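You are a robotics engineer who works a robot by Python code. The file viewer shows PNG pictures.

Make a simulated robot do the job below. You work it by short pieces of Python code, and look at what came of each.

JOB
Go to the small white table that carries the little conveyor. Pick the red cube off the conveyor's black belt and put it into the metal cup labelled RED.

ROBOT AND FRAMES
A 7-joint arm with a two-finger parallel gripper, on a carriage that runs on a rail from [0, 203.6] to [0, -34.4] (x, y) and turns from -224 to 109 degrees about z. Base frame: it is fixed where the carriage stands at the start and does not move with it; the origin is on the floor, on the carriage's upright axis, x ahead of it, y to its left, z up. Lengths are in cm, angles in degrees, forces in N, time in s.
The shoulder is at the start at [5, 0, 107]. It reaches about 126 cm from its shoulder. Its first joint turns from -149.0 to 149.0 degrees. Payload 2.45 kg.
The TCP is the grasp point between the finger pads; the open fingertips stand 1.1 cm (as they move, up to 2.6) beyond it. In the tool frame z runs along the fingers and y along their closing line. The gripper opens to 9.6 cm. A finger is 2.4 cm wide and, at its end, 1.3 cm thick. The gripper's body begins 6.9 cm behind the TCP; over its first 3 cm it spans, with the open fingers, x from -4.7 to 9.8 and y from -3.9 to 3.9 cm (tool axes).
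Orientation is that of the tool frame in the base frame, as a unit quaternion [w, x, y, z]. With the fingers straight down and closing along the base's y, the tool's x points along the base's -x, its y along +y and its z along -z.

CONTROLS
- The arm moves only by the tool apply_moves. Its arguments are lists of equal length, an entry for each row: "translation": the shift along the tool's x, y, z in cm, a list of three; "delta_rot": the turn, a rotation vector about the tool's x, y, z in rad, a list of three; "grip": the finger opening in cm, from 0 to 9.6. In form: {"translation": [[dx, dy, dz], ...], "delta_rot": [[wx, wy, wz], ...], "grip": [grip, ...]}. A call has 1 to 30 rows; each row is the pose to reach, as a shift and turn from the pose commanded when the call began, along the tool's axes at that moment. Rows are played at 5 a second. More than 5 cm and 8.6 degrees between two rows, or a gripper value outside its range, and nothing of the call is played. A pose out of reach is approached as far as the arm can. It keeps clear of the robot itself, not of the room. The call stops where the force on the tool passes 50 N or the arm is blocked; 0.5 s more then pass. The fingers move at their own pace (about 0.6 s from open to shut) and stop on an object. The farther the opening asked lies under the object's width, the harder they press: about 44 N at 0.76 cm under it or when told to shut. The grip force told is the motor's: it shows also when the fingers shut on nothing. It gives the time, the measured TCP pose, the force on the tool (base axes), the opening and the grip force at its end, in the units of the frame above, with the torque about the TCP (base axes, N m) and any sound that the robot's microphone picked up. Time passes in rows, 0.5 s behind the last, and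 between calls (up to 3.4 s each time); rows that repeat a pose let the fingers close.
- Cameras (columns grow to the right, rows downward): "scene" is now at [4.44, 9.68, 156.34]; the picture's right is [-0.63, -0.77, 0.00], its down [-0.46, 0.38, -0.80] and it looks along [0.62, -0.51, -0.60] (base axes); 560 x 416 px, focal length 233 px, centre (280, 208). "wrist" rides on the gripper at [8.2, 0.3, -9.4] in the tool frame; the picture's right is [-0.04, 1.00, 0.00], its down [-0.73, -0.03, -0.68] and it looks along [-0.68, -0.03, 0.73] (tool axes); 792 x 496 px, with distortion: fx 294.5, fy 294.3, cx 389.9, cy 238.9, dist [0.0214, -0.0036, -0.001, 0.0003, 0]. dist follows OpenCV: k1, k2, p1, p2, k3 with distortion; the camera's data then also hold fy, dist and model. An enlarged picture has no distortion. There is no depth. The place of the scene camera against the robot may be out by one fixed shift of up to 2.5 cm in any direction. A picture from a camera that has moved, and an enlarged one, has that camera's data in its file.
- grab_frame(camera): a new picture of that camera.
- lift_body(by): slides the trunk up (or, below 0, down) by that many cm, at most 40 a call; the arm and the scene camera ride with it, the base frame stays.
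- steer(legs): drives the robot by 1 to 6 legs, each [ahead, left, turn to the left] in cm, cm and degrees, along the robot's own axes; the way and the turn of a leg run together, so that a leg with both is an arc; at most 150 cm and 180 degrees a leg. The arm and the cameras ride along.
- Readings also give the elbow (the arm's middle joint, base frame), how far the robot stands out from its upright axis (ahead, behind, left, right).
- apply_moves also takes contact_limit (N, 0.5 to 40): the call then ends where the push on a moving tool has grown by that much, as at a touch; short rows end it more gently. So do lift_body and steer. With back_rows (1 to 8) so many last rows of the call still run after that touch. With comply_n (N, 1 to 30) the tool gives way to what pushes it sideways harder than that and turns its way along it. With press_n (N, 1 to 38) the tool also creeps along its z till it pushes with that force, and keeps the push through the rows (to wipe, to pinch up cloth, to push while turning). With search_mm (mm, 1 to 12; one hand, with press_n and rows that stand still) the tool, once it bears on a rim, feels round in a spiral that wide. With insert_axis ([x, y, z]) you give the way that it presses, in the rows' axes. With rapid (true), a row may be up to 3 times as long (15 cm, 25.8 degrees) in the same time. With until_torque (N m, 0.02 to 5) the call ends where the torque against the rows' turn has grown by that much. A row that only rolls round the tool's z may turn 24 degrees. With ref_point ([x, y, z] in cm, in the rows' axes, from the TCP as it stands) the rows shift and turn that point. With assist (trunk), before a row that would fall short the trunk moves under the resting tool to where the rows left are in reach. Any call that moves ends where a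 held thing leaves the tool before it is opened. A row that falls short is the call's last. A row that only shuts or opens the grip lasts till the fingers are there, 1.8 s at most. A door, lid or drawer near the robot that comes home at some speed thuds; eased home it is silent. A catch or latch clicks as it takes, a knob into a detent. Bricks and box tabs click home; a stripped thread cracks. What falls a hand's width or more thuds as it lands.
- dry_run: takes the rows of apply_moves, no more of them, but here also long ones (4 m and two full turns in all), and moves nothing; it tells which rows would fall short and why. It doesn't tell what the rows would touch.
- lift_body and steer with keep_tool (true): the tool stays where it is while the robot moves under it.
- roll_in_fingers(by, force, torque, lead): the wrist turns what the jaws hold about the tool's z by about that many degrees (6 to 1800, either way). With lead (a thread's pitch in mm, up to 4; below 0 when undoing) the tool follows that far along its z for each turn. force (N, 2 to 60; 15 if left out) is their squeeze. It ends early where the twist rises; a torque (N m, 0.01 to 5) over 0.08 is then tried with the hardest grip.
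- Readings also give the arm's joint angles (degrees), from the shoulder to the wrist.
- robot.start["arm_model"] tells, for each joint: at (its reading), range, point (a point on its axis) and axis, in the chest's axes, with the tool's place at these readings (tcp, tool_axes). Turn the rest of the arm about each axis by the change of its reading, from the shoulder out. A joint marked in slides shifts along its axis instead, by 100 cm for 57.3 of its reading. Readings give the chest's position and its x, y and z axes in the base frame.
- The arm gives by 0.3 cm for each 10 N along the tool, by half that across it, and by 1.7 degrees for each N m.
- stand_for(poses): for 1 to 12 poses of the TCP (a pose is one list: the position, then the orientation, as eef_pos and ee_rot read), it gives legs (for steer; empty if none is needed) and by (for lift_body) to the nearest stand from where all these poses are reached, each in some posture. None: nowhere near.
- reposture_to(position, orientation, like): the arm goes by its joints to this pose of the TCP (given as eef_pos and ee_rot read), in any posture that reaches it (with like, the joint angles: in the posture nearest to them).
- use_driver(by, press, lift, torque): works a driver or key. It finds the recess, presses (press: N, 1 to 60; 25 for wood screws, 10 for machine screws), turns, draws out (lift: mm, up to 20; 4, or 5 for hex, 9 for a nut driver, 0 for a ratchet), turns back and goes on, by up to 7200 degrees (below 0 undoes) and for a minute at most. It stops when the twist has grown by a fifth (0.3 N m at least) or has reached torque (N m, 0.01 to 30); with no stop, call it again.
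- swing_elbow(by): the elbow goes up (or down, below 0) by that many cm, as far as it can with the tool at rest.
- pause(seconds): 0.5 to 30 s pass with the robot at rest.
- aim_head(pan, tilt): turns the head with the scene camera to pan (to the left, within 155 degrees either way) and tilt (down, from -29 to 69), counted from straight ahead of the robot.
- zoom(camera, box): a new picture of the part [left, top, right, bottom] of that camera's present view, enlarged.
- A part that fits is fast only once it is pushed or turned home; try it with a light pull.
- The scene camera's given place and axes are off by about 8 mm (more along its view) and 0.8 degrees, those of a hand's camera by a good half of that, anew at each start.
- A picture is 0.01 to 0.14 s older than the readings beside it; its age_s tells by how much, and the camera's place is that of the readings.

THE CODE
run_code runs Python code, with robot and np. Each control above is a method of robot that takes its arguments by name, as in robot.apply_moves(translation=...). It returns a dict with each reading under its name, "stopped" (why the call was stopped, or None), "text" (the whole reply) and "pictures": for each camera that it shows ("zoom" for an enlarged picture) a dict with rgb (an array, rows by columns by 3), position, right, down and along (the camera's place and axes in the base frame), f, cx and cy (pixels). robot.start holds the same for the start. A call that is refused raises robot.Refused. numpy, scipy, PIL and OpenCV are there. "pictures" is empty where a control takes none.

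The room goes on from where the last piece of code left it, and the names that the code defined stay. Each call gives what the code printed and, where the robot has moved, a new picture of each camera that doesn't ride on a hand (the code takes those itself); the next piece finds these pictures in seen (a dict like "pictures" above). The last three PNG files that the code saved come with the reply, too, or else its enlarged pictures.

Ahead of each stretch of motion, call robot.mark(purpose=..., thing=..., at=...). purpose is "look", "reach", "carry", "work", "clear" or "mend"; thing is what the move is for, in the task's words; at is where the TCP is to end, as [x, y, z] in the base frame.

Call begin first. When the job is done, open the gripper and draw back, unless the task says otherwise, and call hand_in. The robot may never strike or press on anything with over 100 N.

Request:
begin()

```text
The code runs in /workdir/runs/start0.
t: 0.0
eef_pos: [74.86, -13.76, 105.97]
ee_rot: [0.0, 0.0, 1.0, -0.001]
ft_force: [-0.6, -0.8, 0.5]
torque: [-0.01, 0.02, 0.02]
gripper_width: 9.61
finger_force: 0.1
joint angles: [11.2, 106.2, 8.1, 8.1, 0.0, -106.2, -11.2]
elbow: [65.46, -12.0, 124.93]
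trunk travel left (down, up): [-57.5, 13.5]
robot x, y, heading: [-0.09, -0.01, -0.4]
stands out: [79.5, 26.7, 224.6, 55.4]
chest position: [0.1, 0.06, 107.0]
chest axes: [[1.0, 0.0, 0.0], [0.0, 1.0, 0.0], [0.0, 0.0, 1.0]]
head pan, tilt: [-39.3, 36.7]
at 0 s; pictures: scene
```

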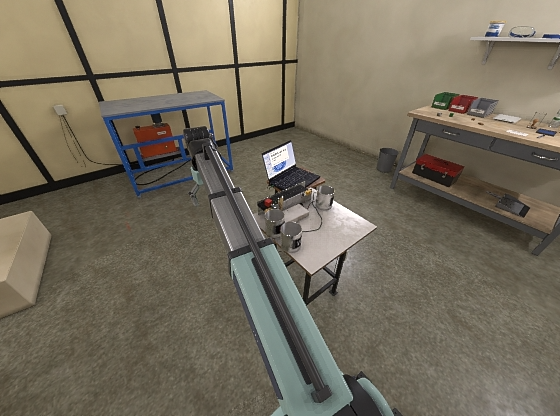

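```python
print({k:(v if k not in('pictures',) else None) for k,v in robot.start.items()})
p=robot.start['pictures']['scene']
print({k:v for k,v in p.items() if k!='rgb'})
z=robot.zoom(camera='scene',box=[240,130,390,280])
print({k:v for k,v in z['pictures']['zoom'].items() if k!='rgb'}, z['pictures']['zoom']['rgb'].shape)
from PIL import Image
Image.fromarray(z['pictures']['zoom']['rgb']).save('a.png')
z2=robot.zoom(camera='scene',box=[250,175,345,255])
Image.fromarray(z2['pictures']['zoom']['rgb']).save('b.png')
w=robot.grab_frame(camera='wrist')
Image.fromarray(w['pictures']['wrist']['rgb']).save('c.png')
```

```text
{'stopped': None, 'text': 't: 0.0\neef_pos: [74.86, -13.76, 105.97]\nee_rot: [0.0, 0.0, 1.0, -0.001]\nft_force: [-0.6, -0.8, 0.5]\ntorque: [-0.01, 0.02, 0.02]\ngripper_width: 9.61\nfinger_force: 0.1\njoint angles: [11.2, 106.2, 8.1, 8.1, 0.0, -106.2, -11.2]\nelbow: [65.46, -12.0, 124.93]\ntrunk travel left (down, up): [-57.5, 13.5]\nrobot x, y, heading: [-0.09, -0.01, -0.4]\nstands out: [79.5, 26.7, 224.6, 55.4]\nchest position: [0.1, 0.06, 107.0]\nchest axes: [[1.0, 0.0, 0.0], [0.0, 1.0, 0.0], [0.0, 0.0, 1.0]]\nhead pan, tilt: [-39.3, 36.7]', 't': 0.0, 'eef_pos': [74.86, -13.76, 105.97], 'ee_rot': [0.0, 0.0, 1.0, -0.001], 'ft_force': [-0.6, -0.8, 0.5], 'torque': [-0.01, 0.02, 0.02], 'gripper_width': 9.61, 'finger_force': 0.1, 'joint angles': [11.2, 106.2, 8.1, 8.1, 0.0, -106.2, -11.2], 'elbow': [65.46, -12.0, 124.93], 'trunk travel left (down, up)': [-57.5, 13.5], 'robot x, y, heading': [-0.09, -0.01, -0.4], 'stands out': [79.5, 26.7, 224.6, 55.4], 'chest position': [0.1, 0.06, 107.0], 'chest axes': [[1.0, 0.0, 0.0], [0.0, 1.0, 0.0], [0.0, 0.0, 1.0]], 'head pan, tilt': [-39.3, 36.7], 'pictures': None, 'arm_model': {'at': [11.19, 106.16, 8.06, 8.06, 0.0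, -106.16, -11.19], 'range': [[-147.0, 147.0], [38.0, 138.0], [0.0, 17.0], [0.0, 17.0], [-164.0, 164.0], [-115.0, 115.0], [-172.0, 172.0]], 'point': [[5.0, 0.0, -13.0], [5.0, 0.0, 0.0], [50.29, -8.96, 13.38], [65.42, -11.95, 17.85], [65.42, -11.95, 17.85], [74.85, -13.82, 20.64], [74.85, -13.82, 14.14]], 'axis': [[0.0, 0.0, -1.0], [-0.1941, -0.981, 0.0], [0.9422, -0.1864, 0.2784], [0.9422, -0.1864, 0.2784], [0.9422, -0.1864, 0.2784], [-0.1941, -0.981, 0.0], [0.0, 0.0, -1.0]], 'slides': [False, False, True, True, False, False, False], 'tcp': [74.85, -13.82, -1.02], 'tool_axes': [[-1.0, 0.0, 0.0], [0.0, 1.0, 0.0], [0.0, 0.0, -1.0]]}}
{'position': array([  4.44,   9.68, 156.34]), 'right': array([-0.6336, -0.7737,  0.    ]), 'down': array([-0.462 ,  0.3784, -0.8021]), 'along': array([ 0.6205, -0.5082, -0.5972]), 'f': 232.9, 'cx': 280.0, 'cy': 208.0, 'age_s': 0.043}
{'position': array([  4.44,   9.68, 156.34]), 'right': array([-0.6336, -0.7737,  0.    ]), 'down': array([-0.462 ,  0.3784, -0.8021]), 'along': array([ 0.6205, -0.5082, -0.5972]), 'f': 645.8, 'cx': 182.9, 'cy': 216.3, 'age_s': 0.043} (416, 560, 3)
at 0 s; pictures: a.png, b.png, c.png
```

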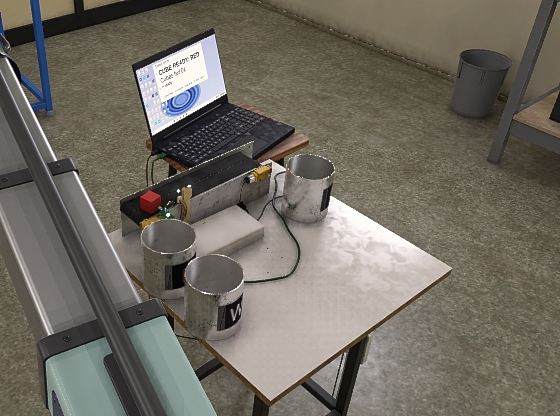

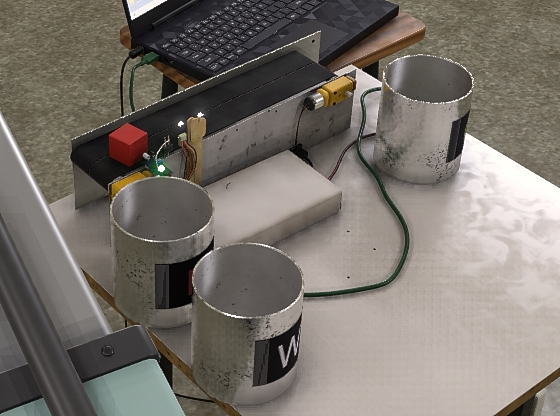

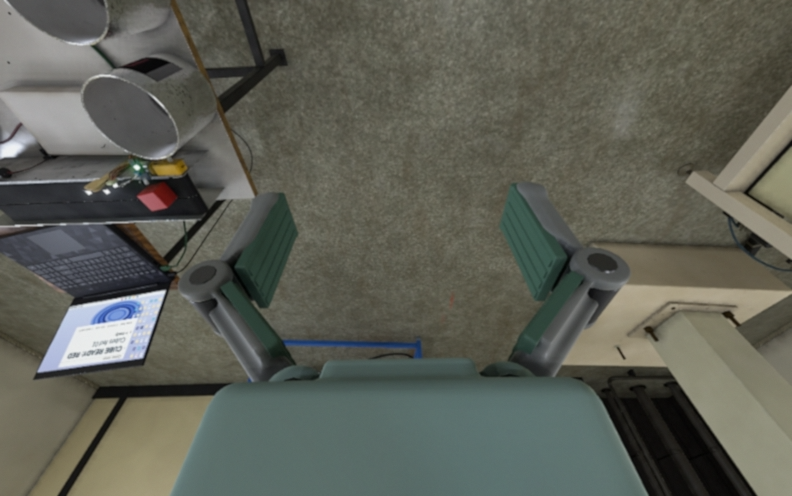

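```python
import cv2
def cam(p): return {k:v for k,v in p.items() if k!='rgb'}
W0=w['pictures']['wrist']; print(cam(W0))
Z1=z['pictures']['zoom']; Z2=z2['pictures']['zoom']; print(cam(Z2))
a=robot.zoom(camera='scene',box=[258,136,302,182])['pictures']['zoom']
Image.fromarray(a['rgb']).save('a.png')
b=robot.zoom(camera='wrist',box=[0,0,280,250])['pictures']['zoom']; print(cam(b))
Image.fromarray(b['rgb']).save('b.png')
c=robot.zoom(camera='scene',box=[254,190,310,258])['pictures']['zoom']; print(cam(c))
Image.fromarray(c['rgb']).resize((1120,832),Image.LANCZOS).save('c.png')
```

```text
{'position': array([ 66.72, -13.54, 115.36]), 'right': array([0.0395, 0.9992, 0.0017]), 'down': array([ 0.7335, -0.0301,  0.6791]), 'along': array([ 0.6786, -0.0255, -0.7341]), 'f': 294.5, 'cx': 389.9, 'cy': 238.9, 'fy': 294.3, 'dist': array([ 0.0214, -0.0036, -0.001 ,  0.0003,  0.    ]), 'model': 'radial', 'age_s': 0.027}
{'position': array([  4.44,   9.68, 156.34]), 'right': array([-0.6336, -0.7737,  0.    ]), 'down': array([-0.462 ,  0.3784, -0.8021]), 'along': array([ 0.6205, -0.5082, -0.5972]), 'f': 1210.8, 'cx': 189.0, 'cy': 171.6, 'age_s': 0.043}
{'position': array([ 66.72, -13.54, 115.36]), 'right': array([0.0395, 0.9992, 0.0017]), 'down': array([ 0.7335, -0.0301,  0.6791]), 'along': array([ 0.6786, -0.0255, -0.7341]), 'f': 595.4, 'cx': 826.1, 'cy': 475.3, 'age_s': 0.027}
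{'position': array([  4.44,   9.68, 156.34]), 'right': array([-0.6336, -0.7737,  0.    ]), 'down': array([-0.462 ,  0.3784, -0.8021]), 'along': array([ 0.6205, -0.5082, -0.5972]), 'f': 1424.5, 'cx': 267.8, 'cy': 110.1, 'age_s': 0.043}
at 0 s; pictures: a.png, b.png, c.png
```

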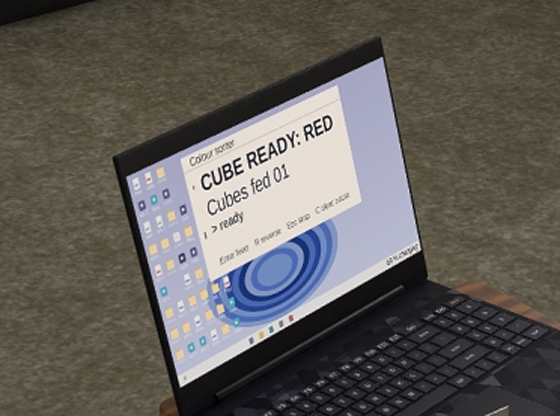

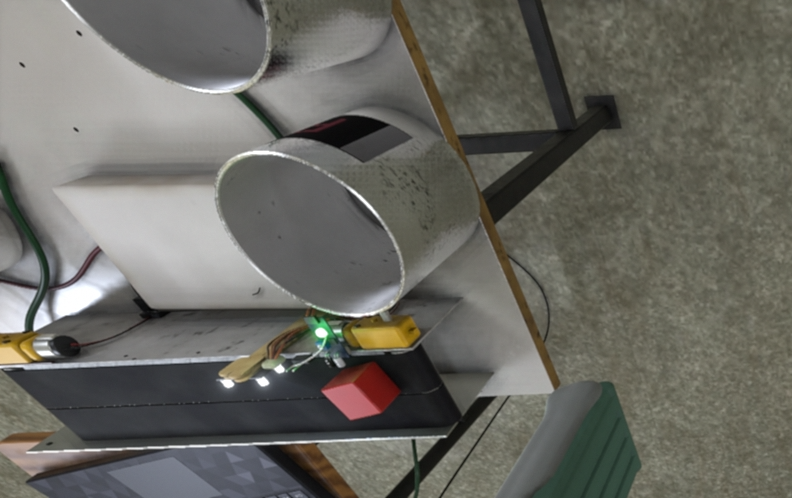

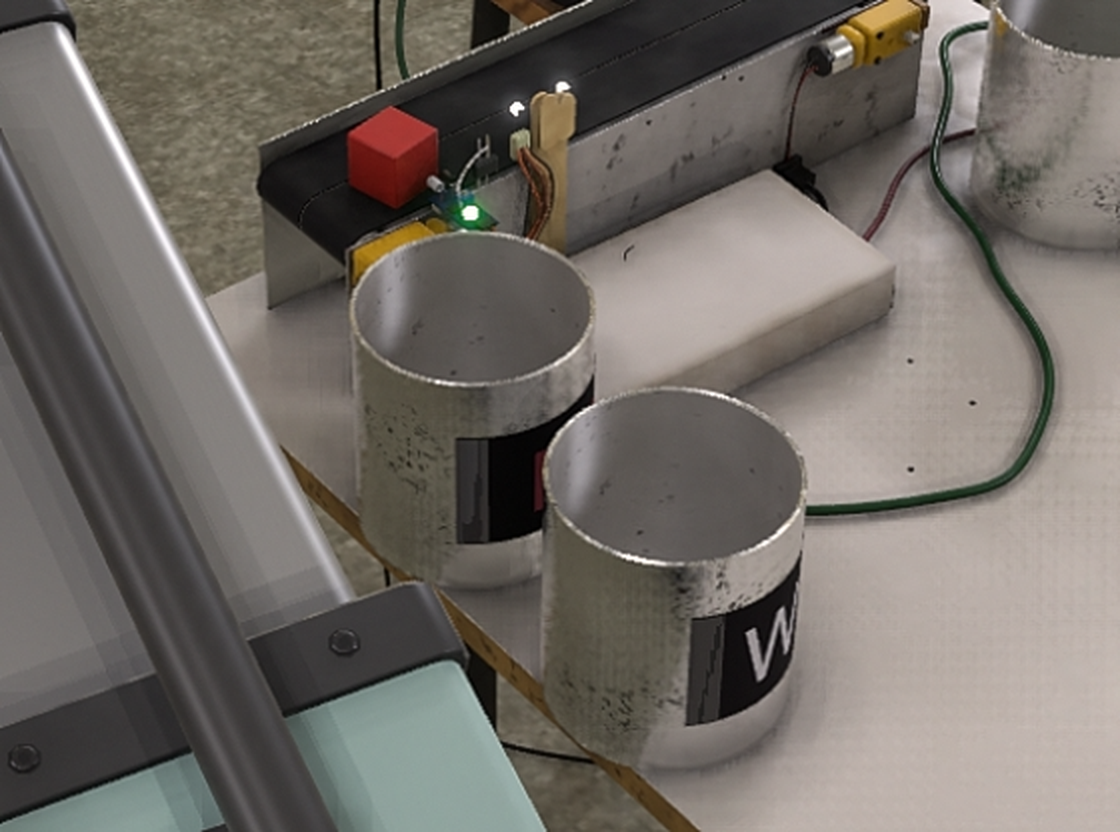

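```python
def ray(c,u,v):
    if 'dist' in c and c.get('dist') is not None and np.any(c['dist']):
        K=np.array([[c['f'],0,c['cx']],[0,c.get('fy',c['f']),c['cy']],[0,0,1.]])
        x,y=cv2.undistortPoints(np.array([[[u,v]]],float),K,np.array(c['dist']))[0,0]
    else:
        x,y=(u-c['cx'])/c['f'],(v-c['cy'])/c['f']
    d=x*np.array(c['right'])+y*np.array(c['down'])+np.array(c['along'])
    return np.array(c['position'],float),d/np.linalg.norm(d)
def tri(*rs):
    A=np.zeros((3,3));B=np.zeros(3)
    for o,d in rs:
        M=np.eye(3)-np.outer(d,d);A+=M;B+=M@o
    p=np.linalg.solve(A,B)
    return p.round(2),[round(float(np.linalg.norm(np.cross(p-o,d))),2) for o,d in rs]
def onz(c,u,v,zz):
    o,d=ray(c,u,v);return (o+d*(zz-o[2])/d[2]).round(2)
def proj(c,P):
    q=np.array(P)-c['position'];return np.array([c['cx']+c['f']*(q@c['right'])/(q@c['along']),c['cy']+c['f']*(q@c['down'])/(q@c['along'])])
S0=c;Wz0=b
print('cube top',tri(ray(c,393/2,130/2),ray(b,350,391)))
print('cube ctr',tri(ray(c,393/2,157/2),ray(b,362,391)))
print('green led',tri(ray(c,470/2,213/2),ray(b,321,333)))
print('cup rim',tri(ray(c,473/2,308/2),ray(b,310,232)))
print('led1',tri(ray(c,517/2,107/2),ray(b,263,381)))
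print('led2',tri(ray(c,563/2,88/2),ray(b,228,383)))
print('dot',tri(ray(c,910/2,361/2),ray(b,76,129)))
print('dot',tri(ray(c,972/2,403/2),ray(b,22,65)))
print('dot',tri(ray(c,910/2,469/2),ray(b,79,33)))
print('conv corner',tri(ray(c,261/2,145/2),ray(b,446,435)))
```

```text
cube top (array([ 91.75, -52.18,  79.4 ]), [2.3, 2.3])
cube ctr (array([ 93.27, -53.35,  76.83]), [2.02, 2.02])
green led (array([ 88.32, -54.05,  76.13]), [1.96, 1.96])
cup rim (array([ 79.55, -47.16,  79.52]), [1.91, 1.91])
led1 (array([ 91.91, -60.07,  77.36]), [2.06, 2.06])
led2 (array([ 92.29, -63.4 ,  76.89]), [1.99, 1.99])
dot (array([ 76.23, -72.05,  65.6 ]), [1.89, 1.89])
dot (array([ 72.15, -72.18,  65.6 ]), [1.82, 1.82])
dot (array([ 70.42, -65.99,  66.09]), [1.8, 1.8])
conv corner (array([ 97.52, -48.5 ,  77.35]), [2.14, 2.14])
at 0 s; pictures: none, as the robot has not moved
```

```python
b2=robot.zoom(camera='wrist',box=[90,35,222,118])['pictures']['zoom']; print(cam(b2))
Image.fromarray(b2['rgb']).save('a.png')
c2=robot.zoom(camera='scene',box=[305,180,345,215])['pictures']['zoom']
Image.fromarray(c2['rgb']).save('b.png')
b3=robot.zoom(camera='wrist',box=[80,140,212,223])['pictures']['zoom']; print(cam(b3))
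Image.fromarray(b3['rgb']).save('c.png')
```

```text
{'position': array([ 66.72, -13.54, 115.36]), 'right': array([0.0395, 0.9992, 0.0017]), 'down': array([ 0.7335, -0.0301,  0.6791]), 'along': array([ 0.6786, -0.0255, -0.7341]), 'f': 1781.0, 'cx': 1785.3, 'cy': 1213.5, 'age_s': 0.027}
{'position': array([ 66.72, -13.54, 115.36]), 'right': array([0.0395, 0.9992, 0.0017]), 'down': array([ 0.7335, -0.0301,  0.6791]), 'along': array([ 0.6786, -0.0255, -0.7341]), 'f': 1777.4, 'cx': 1846.7, 'cy': 590.5, 'age_s': 0.027}
at 0 s; pictures: a.png, b.png, c.png
```

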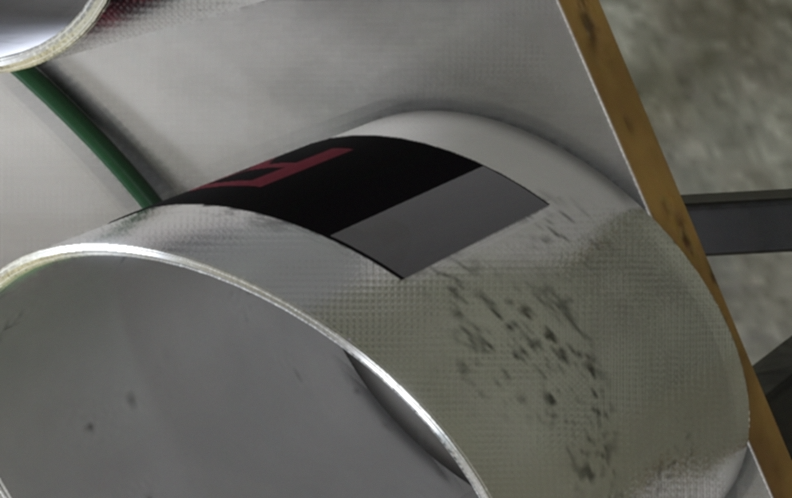

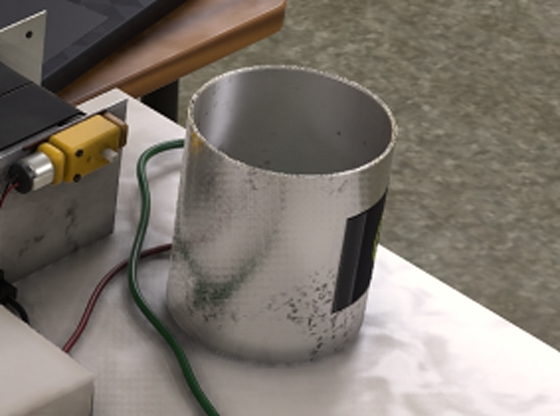

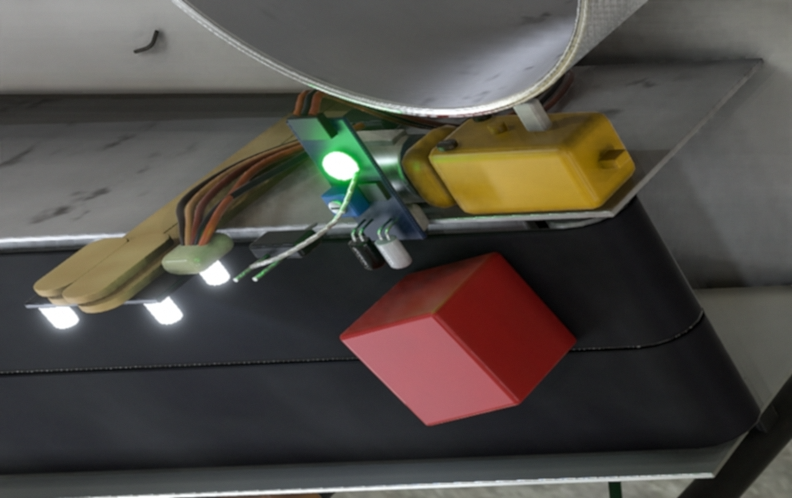

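```python
robot.mark(purpose='reach',thing='small white table with the conveyor, for the red cube',at=[75,-46,106])
r=robot.steer(legs=[[0,-32,0]])
print(r['text'])
W1=robot.grab_frame(camera='wrist')['pictures']['wrist'];print(cam(W1))
Image.fromarray(W1['rgb']).save('a.png')
```

```text
t: 2.3
eef_pos: [74.86, -46.86, 105.97]
ee_rot: [0.0, 0.002, 1.0, 0.0]
ft_force: [0.3, -0.5, 0.2]
torque: [0.01, 0.01, -0.01]
gripper_width: 9.61
finger_force: 0.0
joint angles: [11.2, 106.2, 8.1, 8.1, 0.0, -106.2, -11.2]
elbow: [65.25, -44.63, 125.11]
trunk travel left (down, up): [-57.5, 13.5]
robot x, y, heading: [-0.04, -32.38, -0.0]
stands out: [79.5, 26.7, 257.4, 22.6]
chest position: [-0.0, -32.82, 106.94]
chest axes: [[1.0, -0.0029, 0.0], [0.0029, 1.0, 0.0], [0.0, 0.0, 1.0]]
head pan, tilt: [-39.3, 36.7]
{'position': array([ 66.56, -46.49, 115.33]), 'right': array([4.270e-02, 9.991e-01, 4.000e-04]), 'down': array([ 0.733 , -0.0316,  0.6795]), 'along': array([ 0.6789, -0.0287, -0.7337]), 'f': 294.5, 'cx': 389.9, 'cy': 238.9, 'fy': 294.3, 'dist': array([ 0.0214, -0.0036, -0.001 ,  0.0003,  0.    ]), 'model': 'radial', 'age_s': 0.038}
at 2 s; pictures: scene, a.png
```

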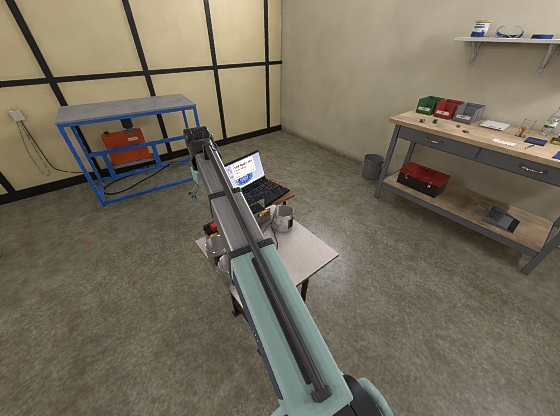

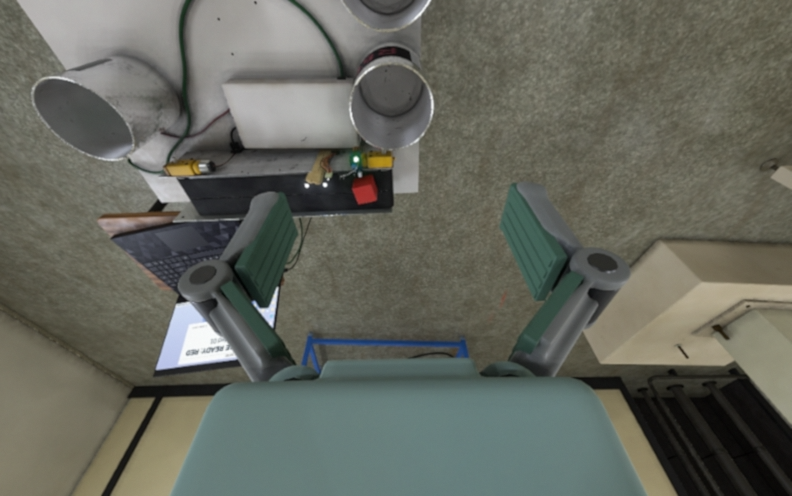

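```python
L1=robot.zoom(camera='wrist',box=[324,20,456,103])['pictures']['zoom']; print(cam(L1))
Image.fromarray(L1['rgb']).rotate(180).save('a.png')
C1=robot.zoom(camera='wrist',box=[284,140,416,223])['pictures']['zoom']; print(cam(C1))
Image.fromarray(C1['rgb']).save('b.png')
U1=robot.zoom(camera='wrist',box=[290,35,490,160])['pictures']['zoom']; print(cam(U1))
Image.fromarray(U1['rgb']).save('c.png')
C0=b3
```

```text
{'position': array([ 66.56, -46.49, 115.33]), 'right': array([4.270e-02, 9.991e-01, 4.000e-04]), 'down': array([ 0.733 , -0.0316,  0.6795]), 'along': array([ 0.6789, -0.0287, -0.7337]), 'f': 1778.5, 'cx': 395.4, 'cy': 1309.9, 'age_s': 0.038}
{'position': array([ 66.56, -46.49, 115.33]), 'right': array([4.270e-02, 9.991e-01, 4.000e-04]), 'down': array([ 0.733 , -0.0316,  0.6795]), 'along': array([ 0.6789, -0.0287, -0.7337]), 'f': 1770.7, 'cx': 634.9, 'cy': 593.0, 'age_s': 0.038}
{'position': array([ 66.56, -46.49, 115.33]), 'right': array([4.270e-02, 9.991e-01, 4.000e-04]), 'down': array([ 0.733 , -0.0316,  0.6795]), 'along': array([ 0.6789, -0.0287, -0.7337]), 'f': 1171.4, 'cx': 395.7, 'cy': 806.4, 'age_s': 0.038}
at 2 s; pictures: a.png, b.png, c.png
```

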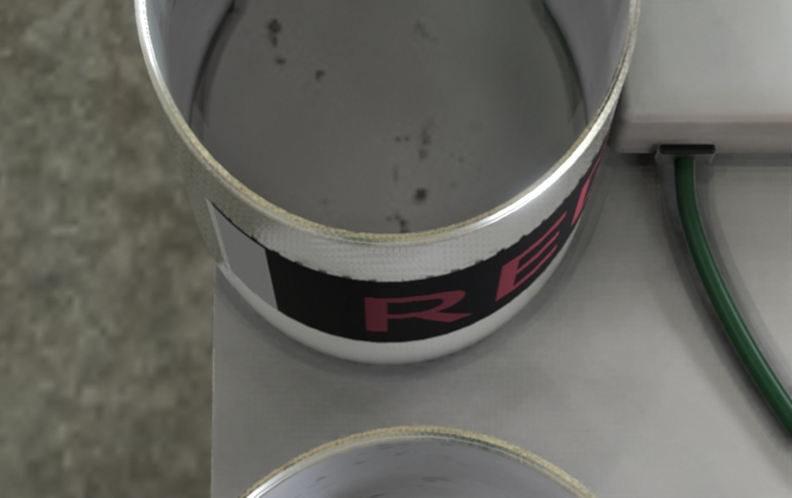

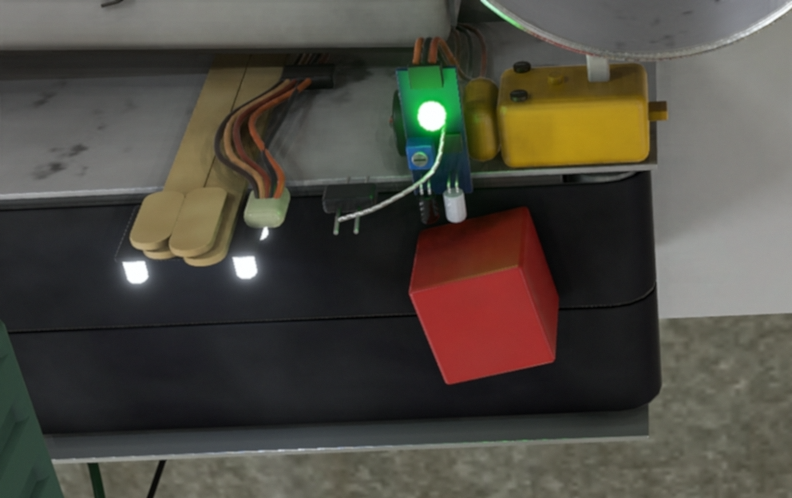

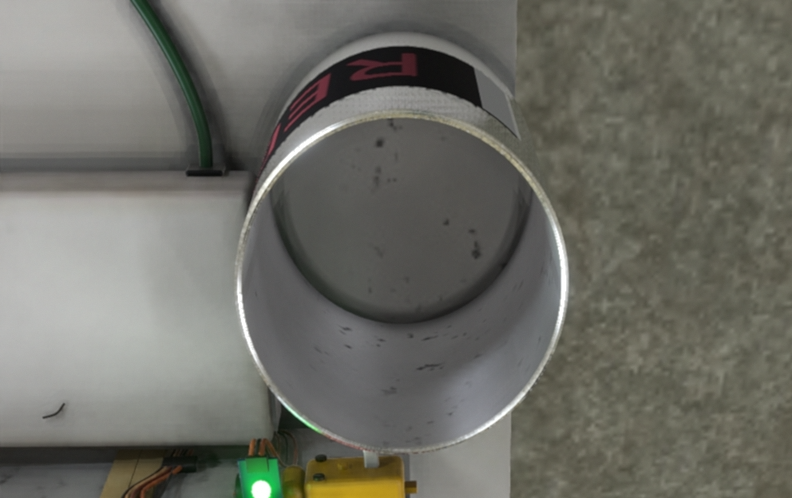

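```python
pairs={'t1':((341,337),(409,292)),'t2':((433,315),(520,265)),'t3':((519,404),(555,360)),'t4':((428,425),(447,384)),
'b2':((497,252),(527,207)),'b3':((577,341),(559,296)),'green':((340,165),(432,115)),'irled':((400,262),(456,215)),
'led_a':((163,312),(245,267)),'led_b':((60,317),(135,272)),'wallfar':((714,475),(648,435)),'wallnear':((611,215),(657,166)),'pin':((236,280),(336,234)),'stick':((85,310),(205,266))}
P={}
for k,(p0,p1) in pairs.items():
    P[k],e=tri(ray(C0,*p0),ray(C1,*p1));print(k,P[k],e)
T=np.array([P['t%d'%i] for i in (1,2,3,4)]);print(T.mean(0),[np.linalg.norm(T[i]-T[(i+1)%4]).round(2) for i in range(4)])
for i in range(4):
    d=T[(i+1)%4]-T[i];print(np.degrees(np.arctan2(d[1],d[0])).round(1))
# cup rim
from scipy.optimize import least_squares
rim1=[(400,114),(470,131),(530,180),(567,280),(540,370),(480,428),(390,452),(310,425),(255,360),(237,290),(255,205),(320,135)]
rim0=[(217,190),(235,158),(265,152),(320,170),(370,210),(400,262),(400,298),(365,316),(320,305),(270,275),(232,232)]
def res(x):
    out=[]
    for cc,pts in((U1,rim1),(Wz0,rim0)):
        for u,v in pts:
            o,d=ray(cc,u,v);q=o+d*(x[2]-o[2])/d[2];out.append(np.hypot(q[0]-x[0],q[1]-x[1])-x[3])
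    return out
s=least_squares(res,[79,-47,80,5]);print(s.x.round(2),np.round(s.fun,2))
print('dot',tri(ray(Wz0,76,129),ray(W1,226,54)),tri(ray(Wz0,79,33),ray(W1,255,3)),tri(ray(Wz0,22,65),ray(W1,218,19)))
```

```text
t1 [ 91.37 -53.28  77.17] [0.12, 0.12]
t2 [ 90.67 -50.38  77.3 ] [0.17, 0.17]
t3 [ 93.53 -49.71  77.33] [0.14, 0.14]
t4 [ 94.21 -52.63  77.23] [0.11, 0.11]
b2 [ 90.66 -50.33  74.43] [0.13, 0.13]
b3 [ 93.5  -49.69  74.42] [0.17, 0.17]
green [ 87.69 -52.43  74.93] [0.14, 0.14]
irled [ 90.22 -52.07  75.47] [0.14, 0.14]
led_a [ 90.42 -57.29  77.21] [0.12, 0.12]
led_b [ 90.51 -60.11  77.13] [0.12, 0.12]
wallfar [ 97.69 -47.42  75.28] [0.14, 0.14]
wallnear [ 89.76 -46.88  74.23] [0.16, 0.16]
pin [ 89.6  -54.86  77.17] [0.11, 0.11]
stick [ 89.64 -57.94  78.29] [0.09, 0.09]
[ 92.445  -51.5     77.2575] [np.float64(2.99), np.float64(2.94), np.float64(3.0), np.float64(2.91)]
103.6
13.2
-76.9
-167.1
[ 80.2  -46.9   76.94   5.15] [ 0.18  0.14  0.12  0.15 -0.03 -0.15 -0.07 -0.03 -0.01  0.06  0.14  0.2
 -0.05 -0.08 -0.12 -0.25 -0.3  -0.12  0.26  0.31 -0.02 -0.16 -0.17]
dot (array([ 75.79, -71.51,  63.56]), [0.18, 0.18]) (array([ 69.97, -64.49,  65.06]), [0.16, 0.16]) (array([ 71.52, -70.15,  65.  ]), [0.21, 0.21])
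at 2 s; pictures: none, as the robot has not moved
```

```python
from scipy.spatial.transform import Rotation as Rot
def Rq(q): return Rot.from_quat([q[1],q[2],q[3],q[0]])
def down(yaw): return Rot.from_euler('z',yaw,degrees=True)*Rq([0,0,1,0])
def rows(state,poses,grips):
    p0=np.array(state['eef_pos']);R0=Rq(state['ee_rot'])
    return dict(translation=[R0.inv().apply(np.array(p)-p0).round(3).tolist() for p,R in poses],
                delta_rot=[(R0.inv()*R).as_rotvec().round(5).tolist() for p,R in poses],grip=[float(round(g,2)) for g in grips])
def ease(n): 
    t=np.arange(1,n+1)/n;return t*t*(3-2*t)
def line(state,p,R,n,g0,g1):
    p0=np.array(state['eef_pos']);R0=Rq(state['ee_rot']);rv=(R0.inv()*R).as_rotvec()
    s=ease(n)
    return rows(state,[(p0+(np.array(p)-p0)*a,R0*Rot.from_rotvec(rv*a)) for a in s],[g0+(g1-g0)*a for a in s])
tgt=[92.45,-51.5,85.0]
m=line(r,tgt,down(13.3),11,9.6,5.4)
d=robot.dry_run(**m);print(d['text'])
robot.mark(purpose='reach',thing='red cube',at=[92.45,-51.5,77.3])
r=robot.apply_moves(**m);print(r['text'])
W2=robot.grab_frame(camera='wrist')['pictures']['wrist'];print(cam(W2))
Image.fromarray(W2['rgb']).save('a.png')
```

```text
every row is in reach
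t: 5.1
eef_pos: [92.34, -51.4, 85.18]
ee_rot: [0.0, -0.118, 0.993, 0.0]
ft_force: [-0.4, 0.2, 0.2]
torque: [-0.05, 0.01, 0.03]
gripper_width: 5.46
finger_force: 0.1
joint angles: [11.8, 89.9, 12.4, 12.4, 0.0, -89.9, -25.5]
elbow: [82.74, -49.48, 107.0]
joints allow a turn about the tool's z of: [190.0, -140.0]
trunk travel left (down, up): [-57.5, 13.5]
robot x, y, heading: [-0.15, -32.69, -0.3]
stands out: [97.4, 26.7, 257.5, 23.0]
chest position: [-0.11, -32.78, 107.04]
chest axes: [[1.0, -0.003, 0.0], [0.003, 1.0, 0.0], [0.0, 0.0, 1.0]]
head pan, tilt: [-39.3, 36.7]
{'position': array([ 84.35, -52.92,  94.57]), 'right': array([-1.952e-01,  9.807e-01, -2.000e-04]), 'down': array([0.7205, 0.1436, 0.6785]), 'along': array([ 0.6654,  0.1323, -0.7346]), 'f': 294.5, 'cx': 389.9, 'cy': 238.9, 'fy': 294.3, 'dist': array([ 0.0214, -0.0036, -0.001 ,  0.0003,  0.    ]), 'model': 'radial', 'age_s': 0.038}
at 5 s; pictures: scene, a.png
```

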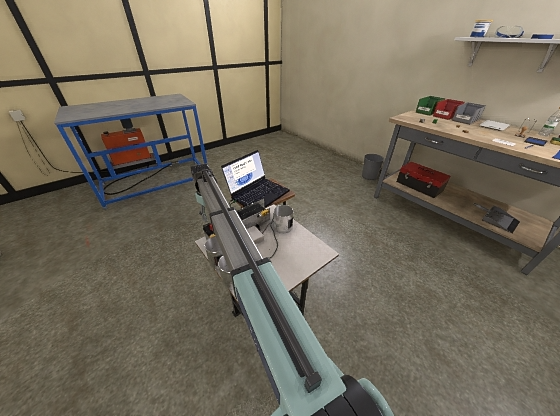

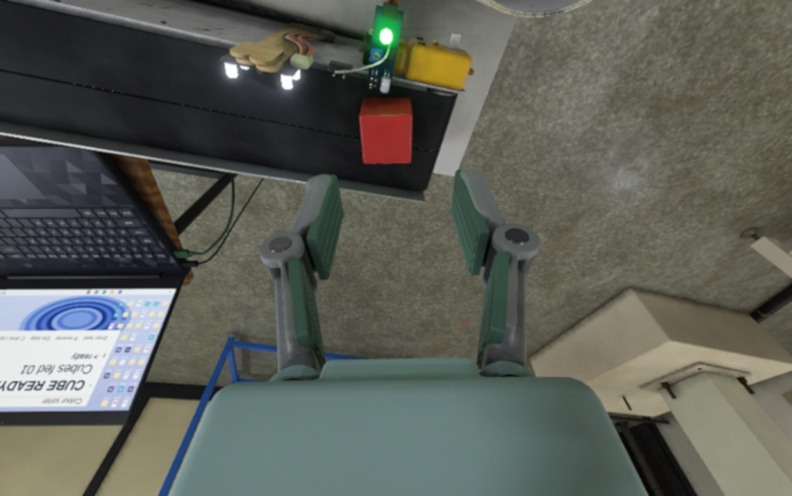

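```python
C2=robot.zoom(camera='wrist',box=[290,60,500,192])['pictures']['zoom']; print(cam(C2))
Image.fromarray(C2['rgb']).save('a.png')
F2=robot.zoom(camera='wrist',box=[235,160,565,367])['pictures']['zoom']; print(cam(F2))
Image.fromarray(F2['rgb']).save('b.png')
for k in('t1','t2','t3','t4','b2','irled'):print(k,proj(C2,P[k]).round(0))
```

```text
{'position': array([ 84.35, -52.92,  94.57]), 'right': array([-1.952e-01,  9.807e-01, -2.000e-04]), 'down': array([0.7205, 0.1436, 0.6785]), 'along': array([ 0.6654,  0.1323, -0.7346]), 'f': 1114.7, 'cx': 376.9, 'cy': 673.2, 'age_s': 0.038}
{'position': array([ 84.35, -52.92,  94.57]), 'right': array([-1.952e-01,  9.807e-01, -2.000e-04]), 'down': array([0.7205, 0.1436, 0.6785]), 'along': array([ 0.6654,  0.1323, -0.7346]), 'f': 710.2, 'cx': 372.2, 'cy': 189.8, 'age_s': 0.038}
t1 [267. 238.]
t2 [458. 233.]
t3 [456. 405.]
t4 [283. 407.]
b2 [453. 169.]
irled [358. 142.]
at 5 s; pictures: a.png, b.png
```

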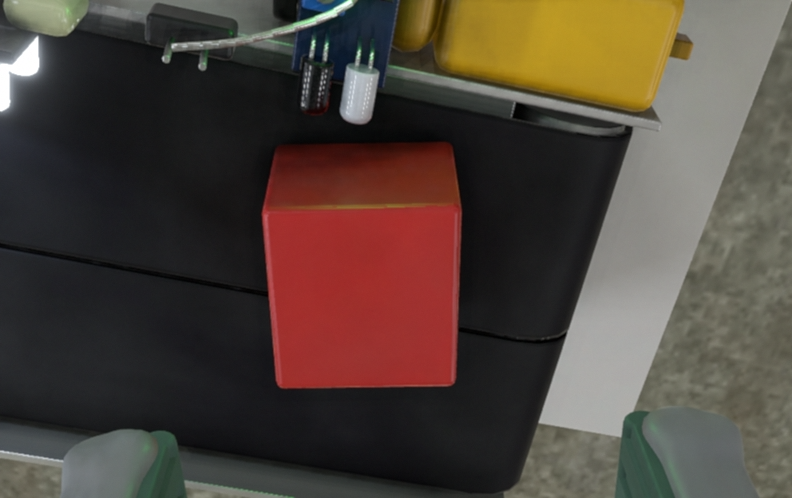

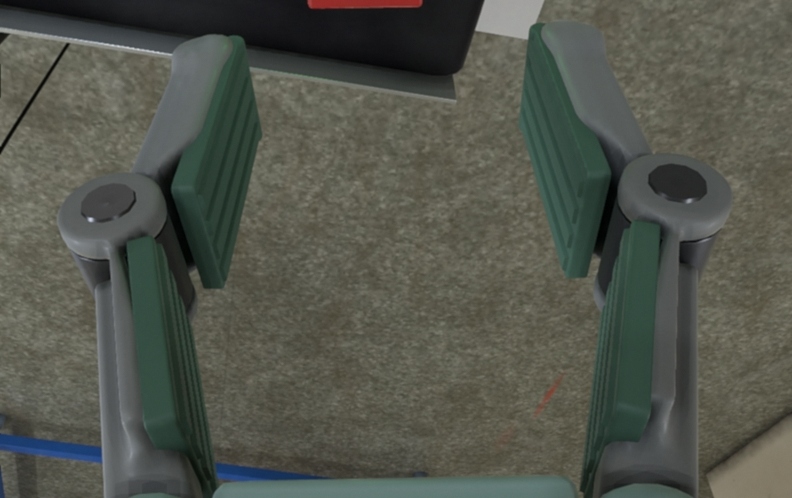

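```python
obs={'t1':[(C0,341,337),(C1,409,292),(C2,263,209)],'t2':[(C0,433,315),(C1,520,265),(C2,461,206)],
't3':[(C0,519,404),(C1,555,360),(C2,456,385)],'t4':[(C0,428,425),(C1,447,384),(C2,277,388)],
'b2':[(C0,497,252),(C1,527,207),(C2,452,142)],'b1':[(C1,420,230),(C2,276,144)],
'wallfar':[(C0,714,475),(C1,648,435),(F2,455,99)],'wallnear':[(C0,611,215),(C1,657,166),(C2,660,127)],
'pin':[(C0,236,280),(C1,336,234),(C2,166,61)],'pin2':[(C0,255,280),(C1,356,233),(C2,203,68)],'seam':[(C0,703,313),(C1,655,287),(C2,567,333)]}
for k,o in obs.items(): print(k,tri(*[ray(*a) for a in o]))
keys=list(obs)
def adj(c,e):
    M=np.array([c['right'],c['down'],c['along']]).T
    M2=M@Rot.from_rotvec(np.radians(e[3:6])).as_matrix()
    d=dict(c);d['position']=np.array(c['position'])+M@e[:3];d['right'],d['down'],d['along']=M2.T;return d
def bres(x):
    e=x[:6];out=list(e[:3]/0.3)+list(e[3:]/0.35)
    sh=x[6:15].reshape(3,3);out+=list(sh.ravel()/0.07)
    X=x[15:].reshape(-1,3)
    for i,k in enumerate(keys):
        for cc,u,v in obs[k]:
            j=0 if cc is C0 else 1 if cc is C1 else 2
            out+=list((proj(adj(cc,e),X[i]-sh[j])-[u,v])/2.0)
    return out
x0=np.r_[np.zeros(15),np.ravel([tri(*[ray(*a) for a in obs[k]])[0] for k in keys])]
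sb=least_squares(bres,x0);E=sb.x[:6];print(sb.x[:15].round(2),np.abs(sb.fun).max())
X=dict(zip(keys,sb.x[15:].reshape(-1,3).round(2)));print(X)
T=np.array([X['t%d'%i] for i in (1,2,3,4)]);print(T.mean(0),[np.linalg.norm(T[i]-T[(i+1)%4]).round(2) for i in range(4)])
cov=np.linalg.inv(sb.jac.T@sb.jac);print(np.sqrt(np.diag(cov))[[0,1,2,3,4,5,15,16,17]].round(2))
# fingers in tool frame
def totool(st,p): return Rq(st['ee_rot']).inv().apply(np.array(p)-st['eef_pos'])
def ony(cc,st,u,v,ax,val):
    o,d=ray(cc,u,v);o=totool(st,o);d=Rq(st['ee_rot']).inv().apply(d);return (o+d*(val-o[ax])/d[ax]).round(2)
for cc in (F2,adj(F2,E)):
    print('--')
    for nm,u,v,y in(('Ltip near',243,39,-2.73),('Ltip far',262,135,-2.73),('Lbase near',193,187,-2.73),('Lbase far',223,285,-2.73),('Rtip near',530,28,2.73),('Rtip far',519,124,2.73),('Rbase near',588,176,2.73),('Rbase far',568,274,2.73)):
        print(nm,ony(cc,r,u,v,1,y),ony(cc,r,u,v,0,1.1 if 'near' in nm else -1.1))
```

```text
t1 (array([ 91.21, -53.3 ,  77.18]), [0.26, 0.04, 0.28])
t2 (array([ 90.5 , -50.37,  77.34]), [0.3, 0.05, 0.25])
t3 (array([ 93.42, -49.73,  77.3 ]), [0.25, 0.04, 0.22])
t4 (array([ 94.15, -52.69,  77.14]), [0.21, 0.06, 0.22])
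b2 (array([ 90.49, -50.35,  74.47]), [0.27, 0.03, 0.28])
b1 (array([ 90.8 , -53.27,  74.79]), [0.13, 0.13])
wallfar (array([ 97.62, -47.46,  75.19]), [0.26, 0.04, 0.23])
wallnear (array([ 89.6 , -46.9 ,  74.27]), [0.29, 0.04, 0.26])
pin (array([ 89.42, -54.88,  77.23]), [0.26, 0.04, 0.28])
pin2 (array([ 89.4 , -54.36,  77.26]), [0.27, 0.03, 0.28])
seam (array([ 93.91, -47.05,  72.96]), [0.05, 0.14, 0.1])
[-0.12 -0.03 -0.03  0.12 -0.52  0.26 -0.04 -0.03  0.02  0.01  0.04  0.01
  0.03 -0.01 -0.03] 5.317428006896876
{'t1': array([ 90.81, -53.64,  77.48]), 't2': array([ 90.16, -50.75,  77.59]), 't3': array([ 93.02, -50.13,  77.6 ]), 't4': array([ 93.68, -53.06,  77.5 ]), 'b2': array([ 90.16, -50.74,  74.71]), 'b1': array([ 90.77, -53.65,  74.59]), 'wallfar': array([ 97.2 , -47.93,  75.49]), 'wallnear': array([ 89.33, -47.33,  74.46]), 'pin': array([ 89.04, -55.19,  77.5 ]), 'pin2': array([ 89.03, -54.69,  77.53]), 'seam': array([ 93.58, -47.51,  73.27])}
[ 91.9175 -51.895   77.5425] [np.float64(2.96), np.float64(2.93), np.float64(3.01), np.float64(2.93)]
[0.28 0.29 0.29 0.2  0.16 0.16 0.3  0.28 0.35]
--
Ltip near [ 0.2  -2.73  4.14] [ 1.1  -2.37  2.6 ]
Ltip far [-2.55 -2.73  4.26] [-1.1  -2.31  2.41]
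Lbase near [ 0.69 -2.73 -1.14] [ 1.1  -2.56 -1.6 ]
Lbase far [-1.83 -2.73 -1.05] [-1.1  -2.5  -1.66]
Rtip near [2.1  2.73 0.92] [1.1  3.12 2.63]
Rtip far [0.19 2.73 0.85] [-1.1   3.11  2.51]
Rbase near [ 2.42  2.73 -3.08] [ 1.1   3.27 -1.62]
Rbase far [ 0.72  2.73 -3.15] [-1.1   3.3  -1.61]
--
Ltip near [ 0.88 -2.73  3.16] [ 1.1  -2.64  2.78]
Ltip far [-1.58 -2.73  3.17] [-1.1  -2.58  2.55]
Lbase near [ 1.27 -2.73 -1.69] [ 1.1  -2.81 -1.49]
Lbase far [-1.   -2.73 -1.66] [-1.1  -2.76 -1.57]
Rtip near [1.58 2.73 1.91] [1.1  2.91 2.74]
Rtip far [-0.57  2.73  1.92] [-1.1   2.88  2.6 ]
Rbase near [ 1.98  2.73 -2.52] [ 1.1   3.08 -1.55]
Rbase far [ 0.07  2.73 -2.54] [-1.1   3.08 -1.55]
at 5 s; pictures: none, as the robot has not moved
```

```python
obs.pop('seam',None);keys=list(obs)
r2=r
fobs=[(243,39,1,-1,0),(262,135,-1,-1,0),(193,187,1,-1,1),(223,285,-1,-1,1),(530,28,1,1,0),(519,124,-1,1,0),(588,176,1,1,1),(568,274,-1,1,1)]
def tob(st,p): return Rq(st['ee_rot']).apply(p)+st['eef_pos']
def bres2(x):
    out=bres(x[:-6]);hw,hw2,hy,hy2,zt,zb=x[-6:]
    out+=[(hw-1.1)/0.15,(hw2-1.1)/0.15,(hy-2.75)/0.12,(hy2-2.75)/0.12]
    ca=adj(F2,x[:6])
    for u,v,sx,sy,k in fobs:
        out+=list((proj(ca,tob(r2,[sx*(hw2 if k else hw),sy*(hy2 if k else hy),zb if k else zt]))-[u,v])/2.5)
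    return out
x0=np.r_[np.zeros(15),np.ravel([tri(*[ray(*a) for a in obs[k]])[0] for k in keys]),1.1,1.1,2.75,2.75,2.5,-1.6]
sb=least_squares(bres2,x0);E=sb.x[:6];print(sb.x[:15].round(2),np.abs(sb.fun).max(),sb.x[-6:].round(2))
X=dict(zip(keys,sb.x[15:-6].reshape(-1,3).round(2)));print(X)
T=np.array([X['t%d'%i] for i in (1,2,3,4)]);print(T.mean(0),[np.linalg.norm(T[i]-T[(i+1)%4]).round(2) for i in range(4)])
for i in range(4):
    d=T[(i+1)%4]-T[i];print(np.degrees(np.arctan2(d[1],d[0])).round(1))
print('in tool',totool(r2,T.mean(0)).round(2))
cov=np.linalg.inv(sb.jac.T@sb.jac);print(np.sqrt(np.diag(cov))[[0,1,2,3,4,5,15,16,17,-2]].round(2))
print('knuckle L',ony(adj(F2,E),r2,108,203,0,1.5),ony(adj(F2,E),r2,58,215,0,1.3),'R',ony(adj(F2,E),r2,678,184,0,1.5),ony(adj(F2,E),r2,732,197,0,1.3))
Ua,Wa=adj(U1,E),adj(Wz0,E)
def res(x):
    out=[]
    for cc,pts in((Ua,rim1),(Wa,rim0)):
        for u,v in pts:
            o,d=ray(cc,u,v);q=o+d*(x[2]-o[2])/d[2];out.append(np.hypot(q[0]-x[0],q[1]-x[1])-x[3])
    return out
s=least_squares(res,[79,-47,80,5]);print(s.x.round(2),np.round(s.fun,2))
```

```text
[-0.28  0.09  0.08  0.12 -0.42  0.3  -0.04 -0.02  0.    0.01  0.04  0.01
  0.03 -0.01 -0.01] 1.208211403417925 [ 1.14  1.1   2.7   2.87  2.42 -1.7 ]
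{'t1': array([ 91.03, -53.75,  77.38]), 't2': array([ 90.37, -50.84,  77.52]), 't3': array([ 93.23, -50.23,  77.52]), 't4': array([ 93.91, -53.16,  77.42]), 'b2': array([ 90.36, -50.83,  74.63]), 'b1': array([ 90.98, -53.75,  74.51]), 'wallfar': array([ 97.4 , -48.02,  75.42]), 'wallnear': array([ 89.52, -47.4 ,  74.39]), 'pin': array([ 89.26, -55.31,  77.39]), 'pin2': array([ 89.24, -54.8 ,  77.42])}
[ 92.135 -51.995  77.46 ] [np.float64(2.99), np.float64(2.92), np.float64(3.01), np.float64(2.94)]
102.8
12.0
-76.9
-168.4
in tool [ 0.34 -0.53  7.72]
[0.04 0.24 0.25 0.18 0.15 0.14 0.2  0.08 0.35 0.4 ]
knuckle L [ 1.5  -3.84 -2.38] [ 1.3  -4.61 -2.37] R [ 1.5   3.84 -2.39] [ 1.3   4.57 -2.47]
[ 80.07 -47.37  76.97   5.14] [ 0.05  0.02  0.04  0.14  0.03 -0.04  0.05  0.07  0.03  0.04  0.06  0.07
  0.05  0.06  0.03 -0.13 -0.24 -0.16  0.16  0.17 -0.15 -0.22 -0.14]
at 5 s; pictures: none, as the robot has not moved
```

```python
G=np.array([92.14,-52.0,77.55]);p0=np.array(r['eef_pos'])
n=7;s_=ease(n);sl=np.minimum(1,np.r_[ease(4),1,1,1])
poses=[(np.r_[p0[:2]+(G[:2]-p0[:2])*l,p0[2]+(G[2]-p0[2])*a],down(13.5+(12.5-13.5)*l)) for a,l in zip(s_,sl)]
robot.mark(purpose='reach',thing='red cube',at=G.tolist())
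r=robot.apply_moves(**rows(r,poses,[5.4]*n));print(r['text'])
W3=robot.grab_frame(camera='wrist')['pictures']['wrist']
Image.fromarray(W3['rgb']).save('a.png')
C3=robot.zoom(camera='wrist',box=[250,110,550,298])['pictures']['zoom']
im=C3['rgb'].copy()
for k in('t1','t2','t3','t4','b1','b2'):
    u,v=proj(adj(C3,E),X[k]);cv2.circle(im,(int(u),int(v)),3,(0,255,255),-1)
Image.fromarray(im).save('b.png')
```

```text
t: 7.3
eef_pos: [92.12, -52.04, 77.5]
ee_rot: [0.0, -0.109, 0.994, 0.0]
ft_force: [1.4, -1.1, 1.5]
torque: [0.02, 0.02, -0.03]
gripper_width: 5.46
finger_force: 0.1
joint angles: [12.3, 84.9, 12.5, 12.5, 0.0, -84.9, -25.0]
elbow: [82.68, -49.89, 99.75]
joints allow a turn about the tool's z of: [190.0, -140.0]
trunk travel left (down, up): [-57.5, 13.5]
robot x, y, heading: [-0.15, -32.69, -0.3]
stands out: [97.2, 26.7, 257.5, 23.8]
chest position: [-0.12, -32.78, 107.04]
chest axes: [[1.0, -0.003, 0.0001], [0.003, 1.0, 0.0], [-0.0001, 0.0, 1.0]]
head pan, tilt: [-39.3, 36.7]
at 7 s; pictures: scene, a.png, b.png
```

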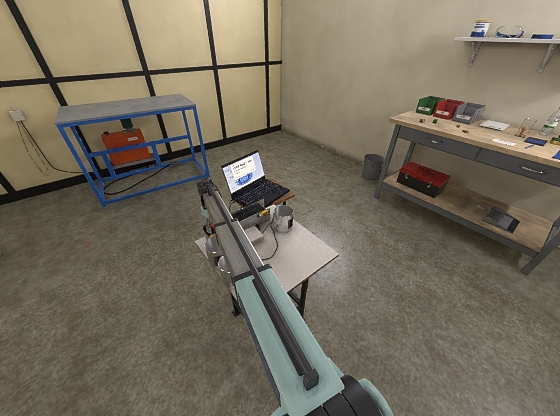

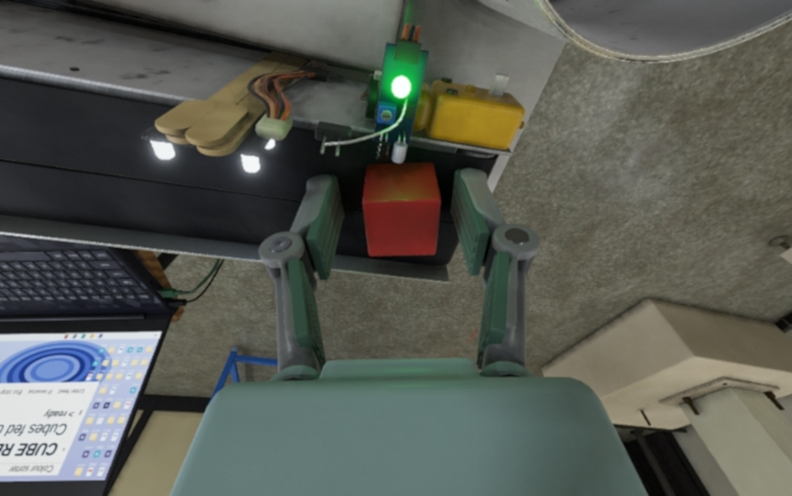

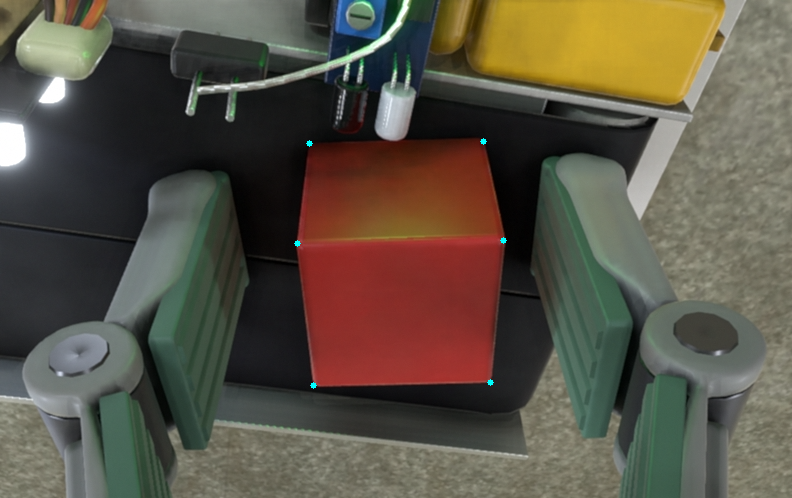

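```python
robot.mark(purpose='reach',thing='red cube',at=G.tolist())
r=robot.apply_moves(translation=[[0,0,0]]*3,delta_rot=[[0,0,0]]*3,grip=[3.8,2.45,2.45]);print(r['text'])
C4=robot.zoom(camera='wrist',box=[250,110,550,298])['pictures']['zoom']
Image.fromarray(C4['rgb']).save('a.png')
U4=robot.zoom(camera='wrist',box=[520,0,792,170])['pictures']['zoom']
im=U4['rgb'].copy()
for a_ in np.radians(np.arange(0,360,6)):
    u,v=proj(adj(U4,E),[s.x[0]+s.x[3]*np.cos(a_),s.x[1]+s.x[3]*np.sin(a_),s.x[2]]);cv2.circle(im,(int(u),int(v)),2,(255,0,255),-1)
Image.fromarray(im).save('b.png')
```

```text
t: 9.1
eef_pos: [92.19, -52.03, 77.55]
ee_rot: [0.001, -0.109, 0.994, 0.0]
ft_force: [-0.7, -0.2, 8.2]
mean force: [-0.39, 0.12, 6.41]
torque: [0.03, 0.05, 0.02]
gripper_width: 3.05
finger_force: 24.2
joint angles: [12.2, 85.0, 12.5, 12.5, 0.1, -85.0, -24.9]
elbow: [82.56, -49.69, 99.99]
joints allow a turn about the tool's z of: [190.0, -140.0]
trunk travel left (down, up): [-57.5, 13.5]
robot x, y, heading: [-0.15, -32.69, -0.3]
stands out: [97.1, 26.7, 257.5, 23.3]
chest position: [-0.15, -32.77, 107.02]
chest axes: [[1.0, -0.003, 0.0008], [0.003, 1.0, -0.0002], [-0.0008, 0.0002, 1.0]]
head pan, tilt: [-39.3, 36.7]
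at 9 s; pictures: scene, a.png, b.png
```

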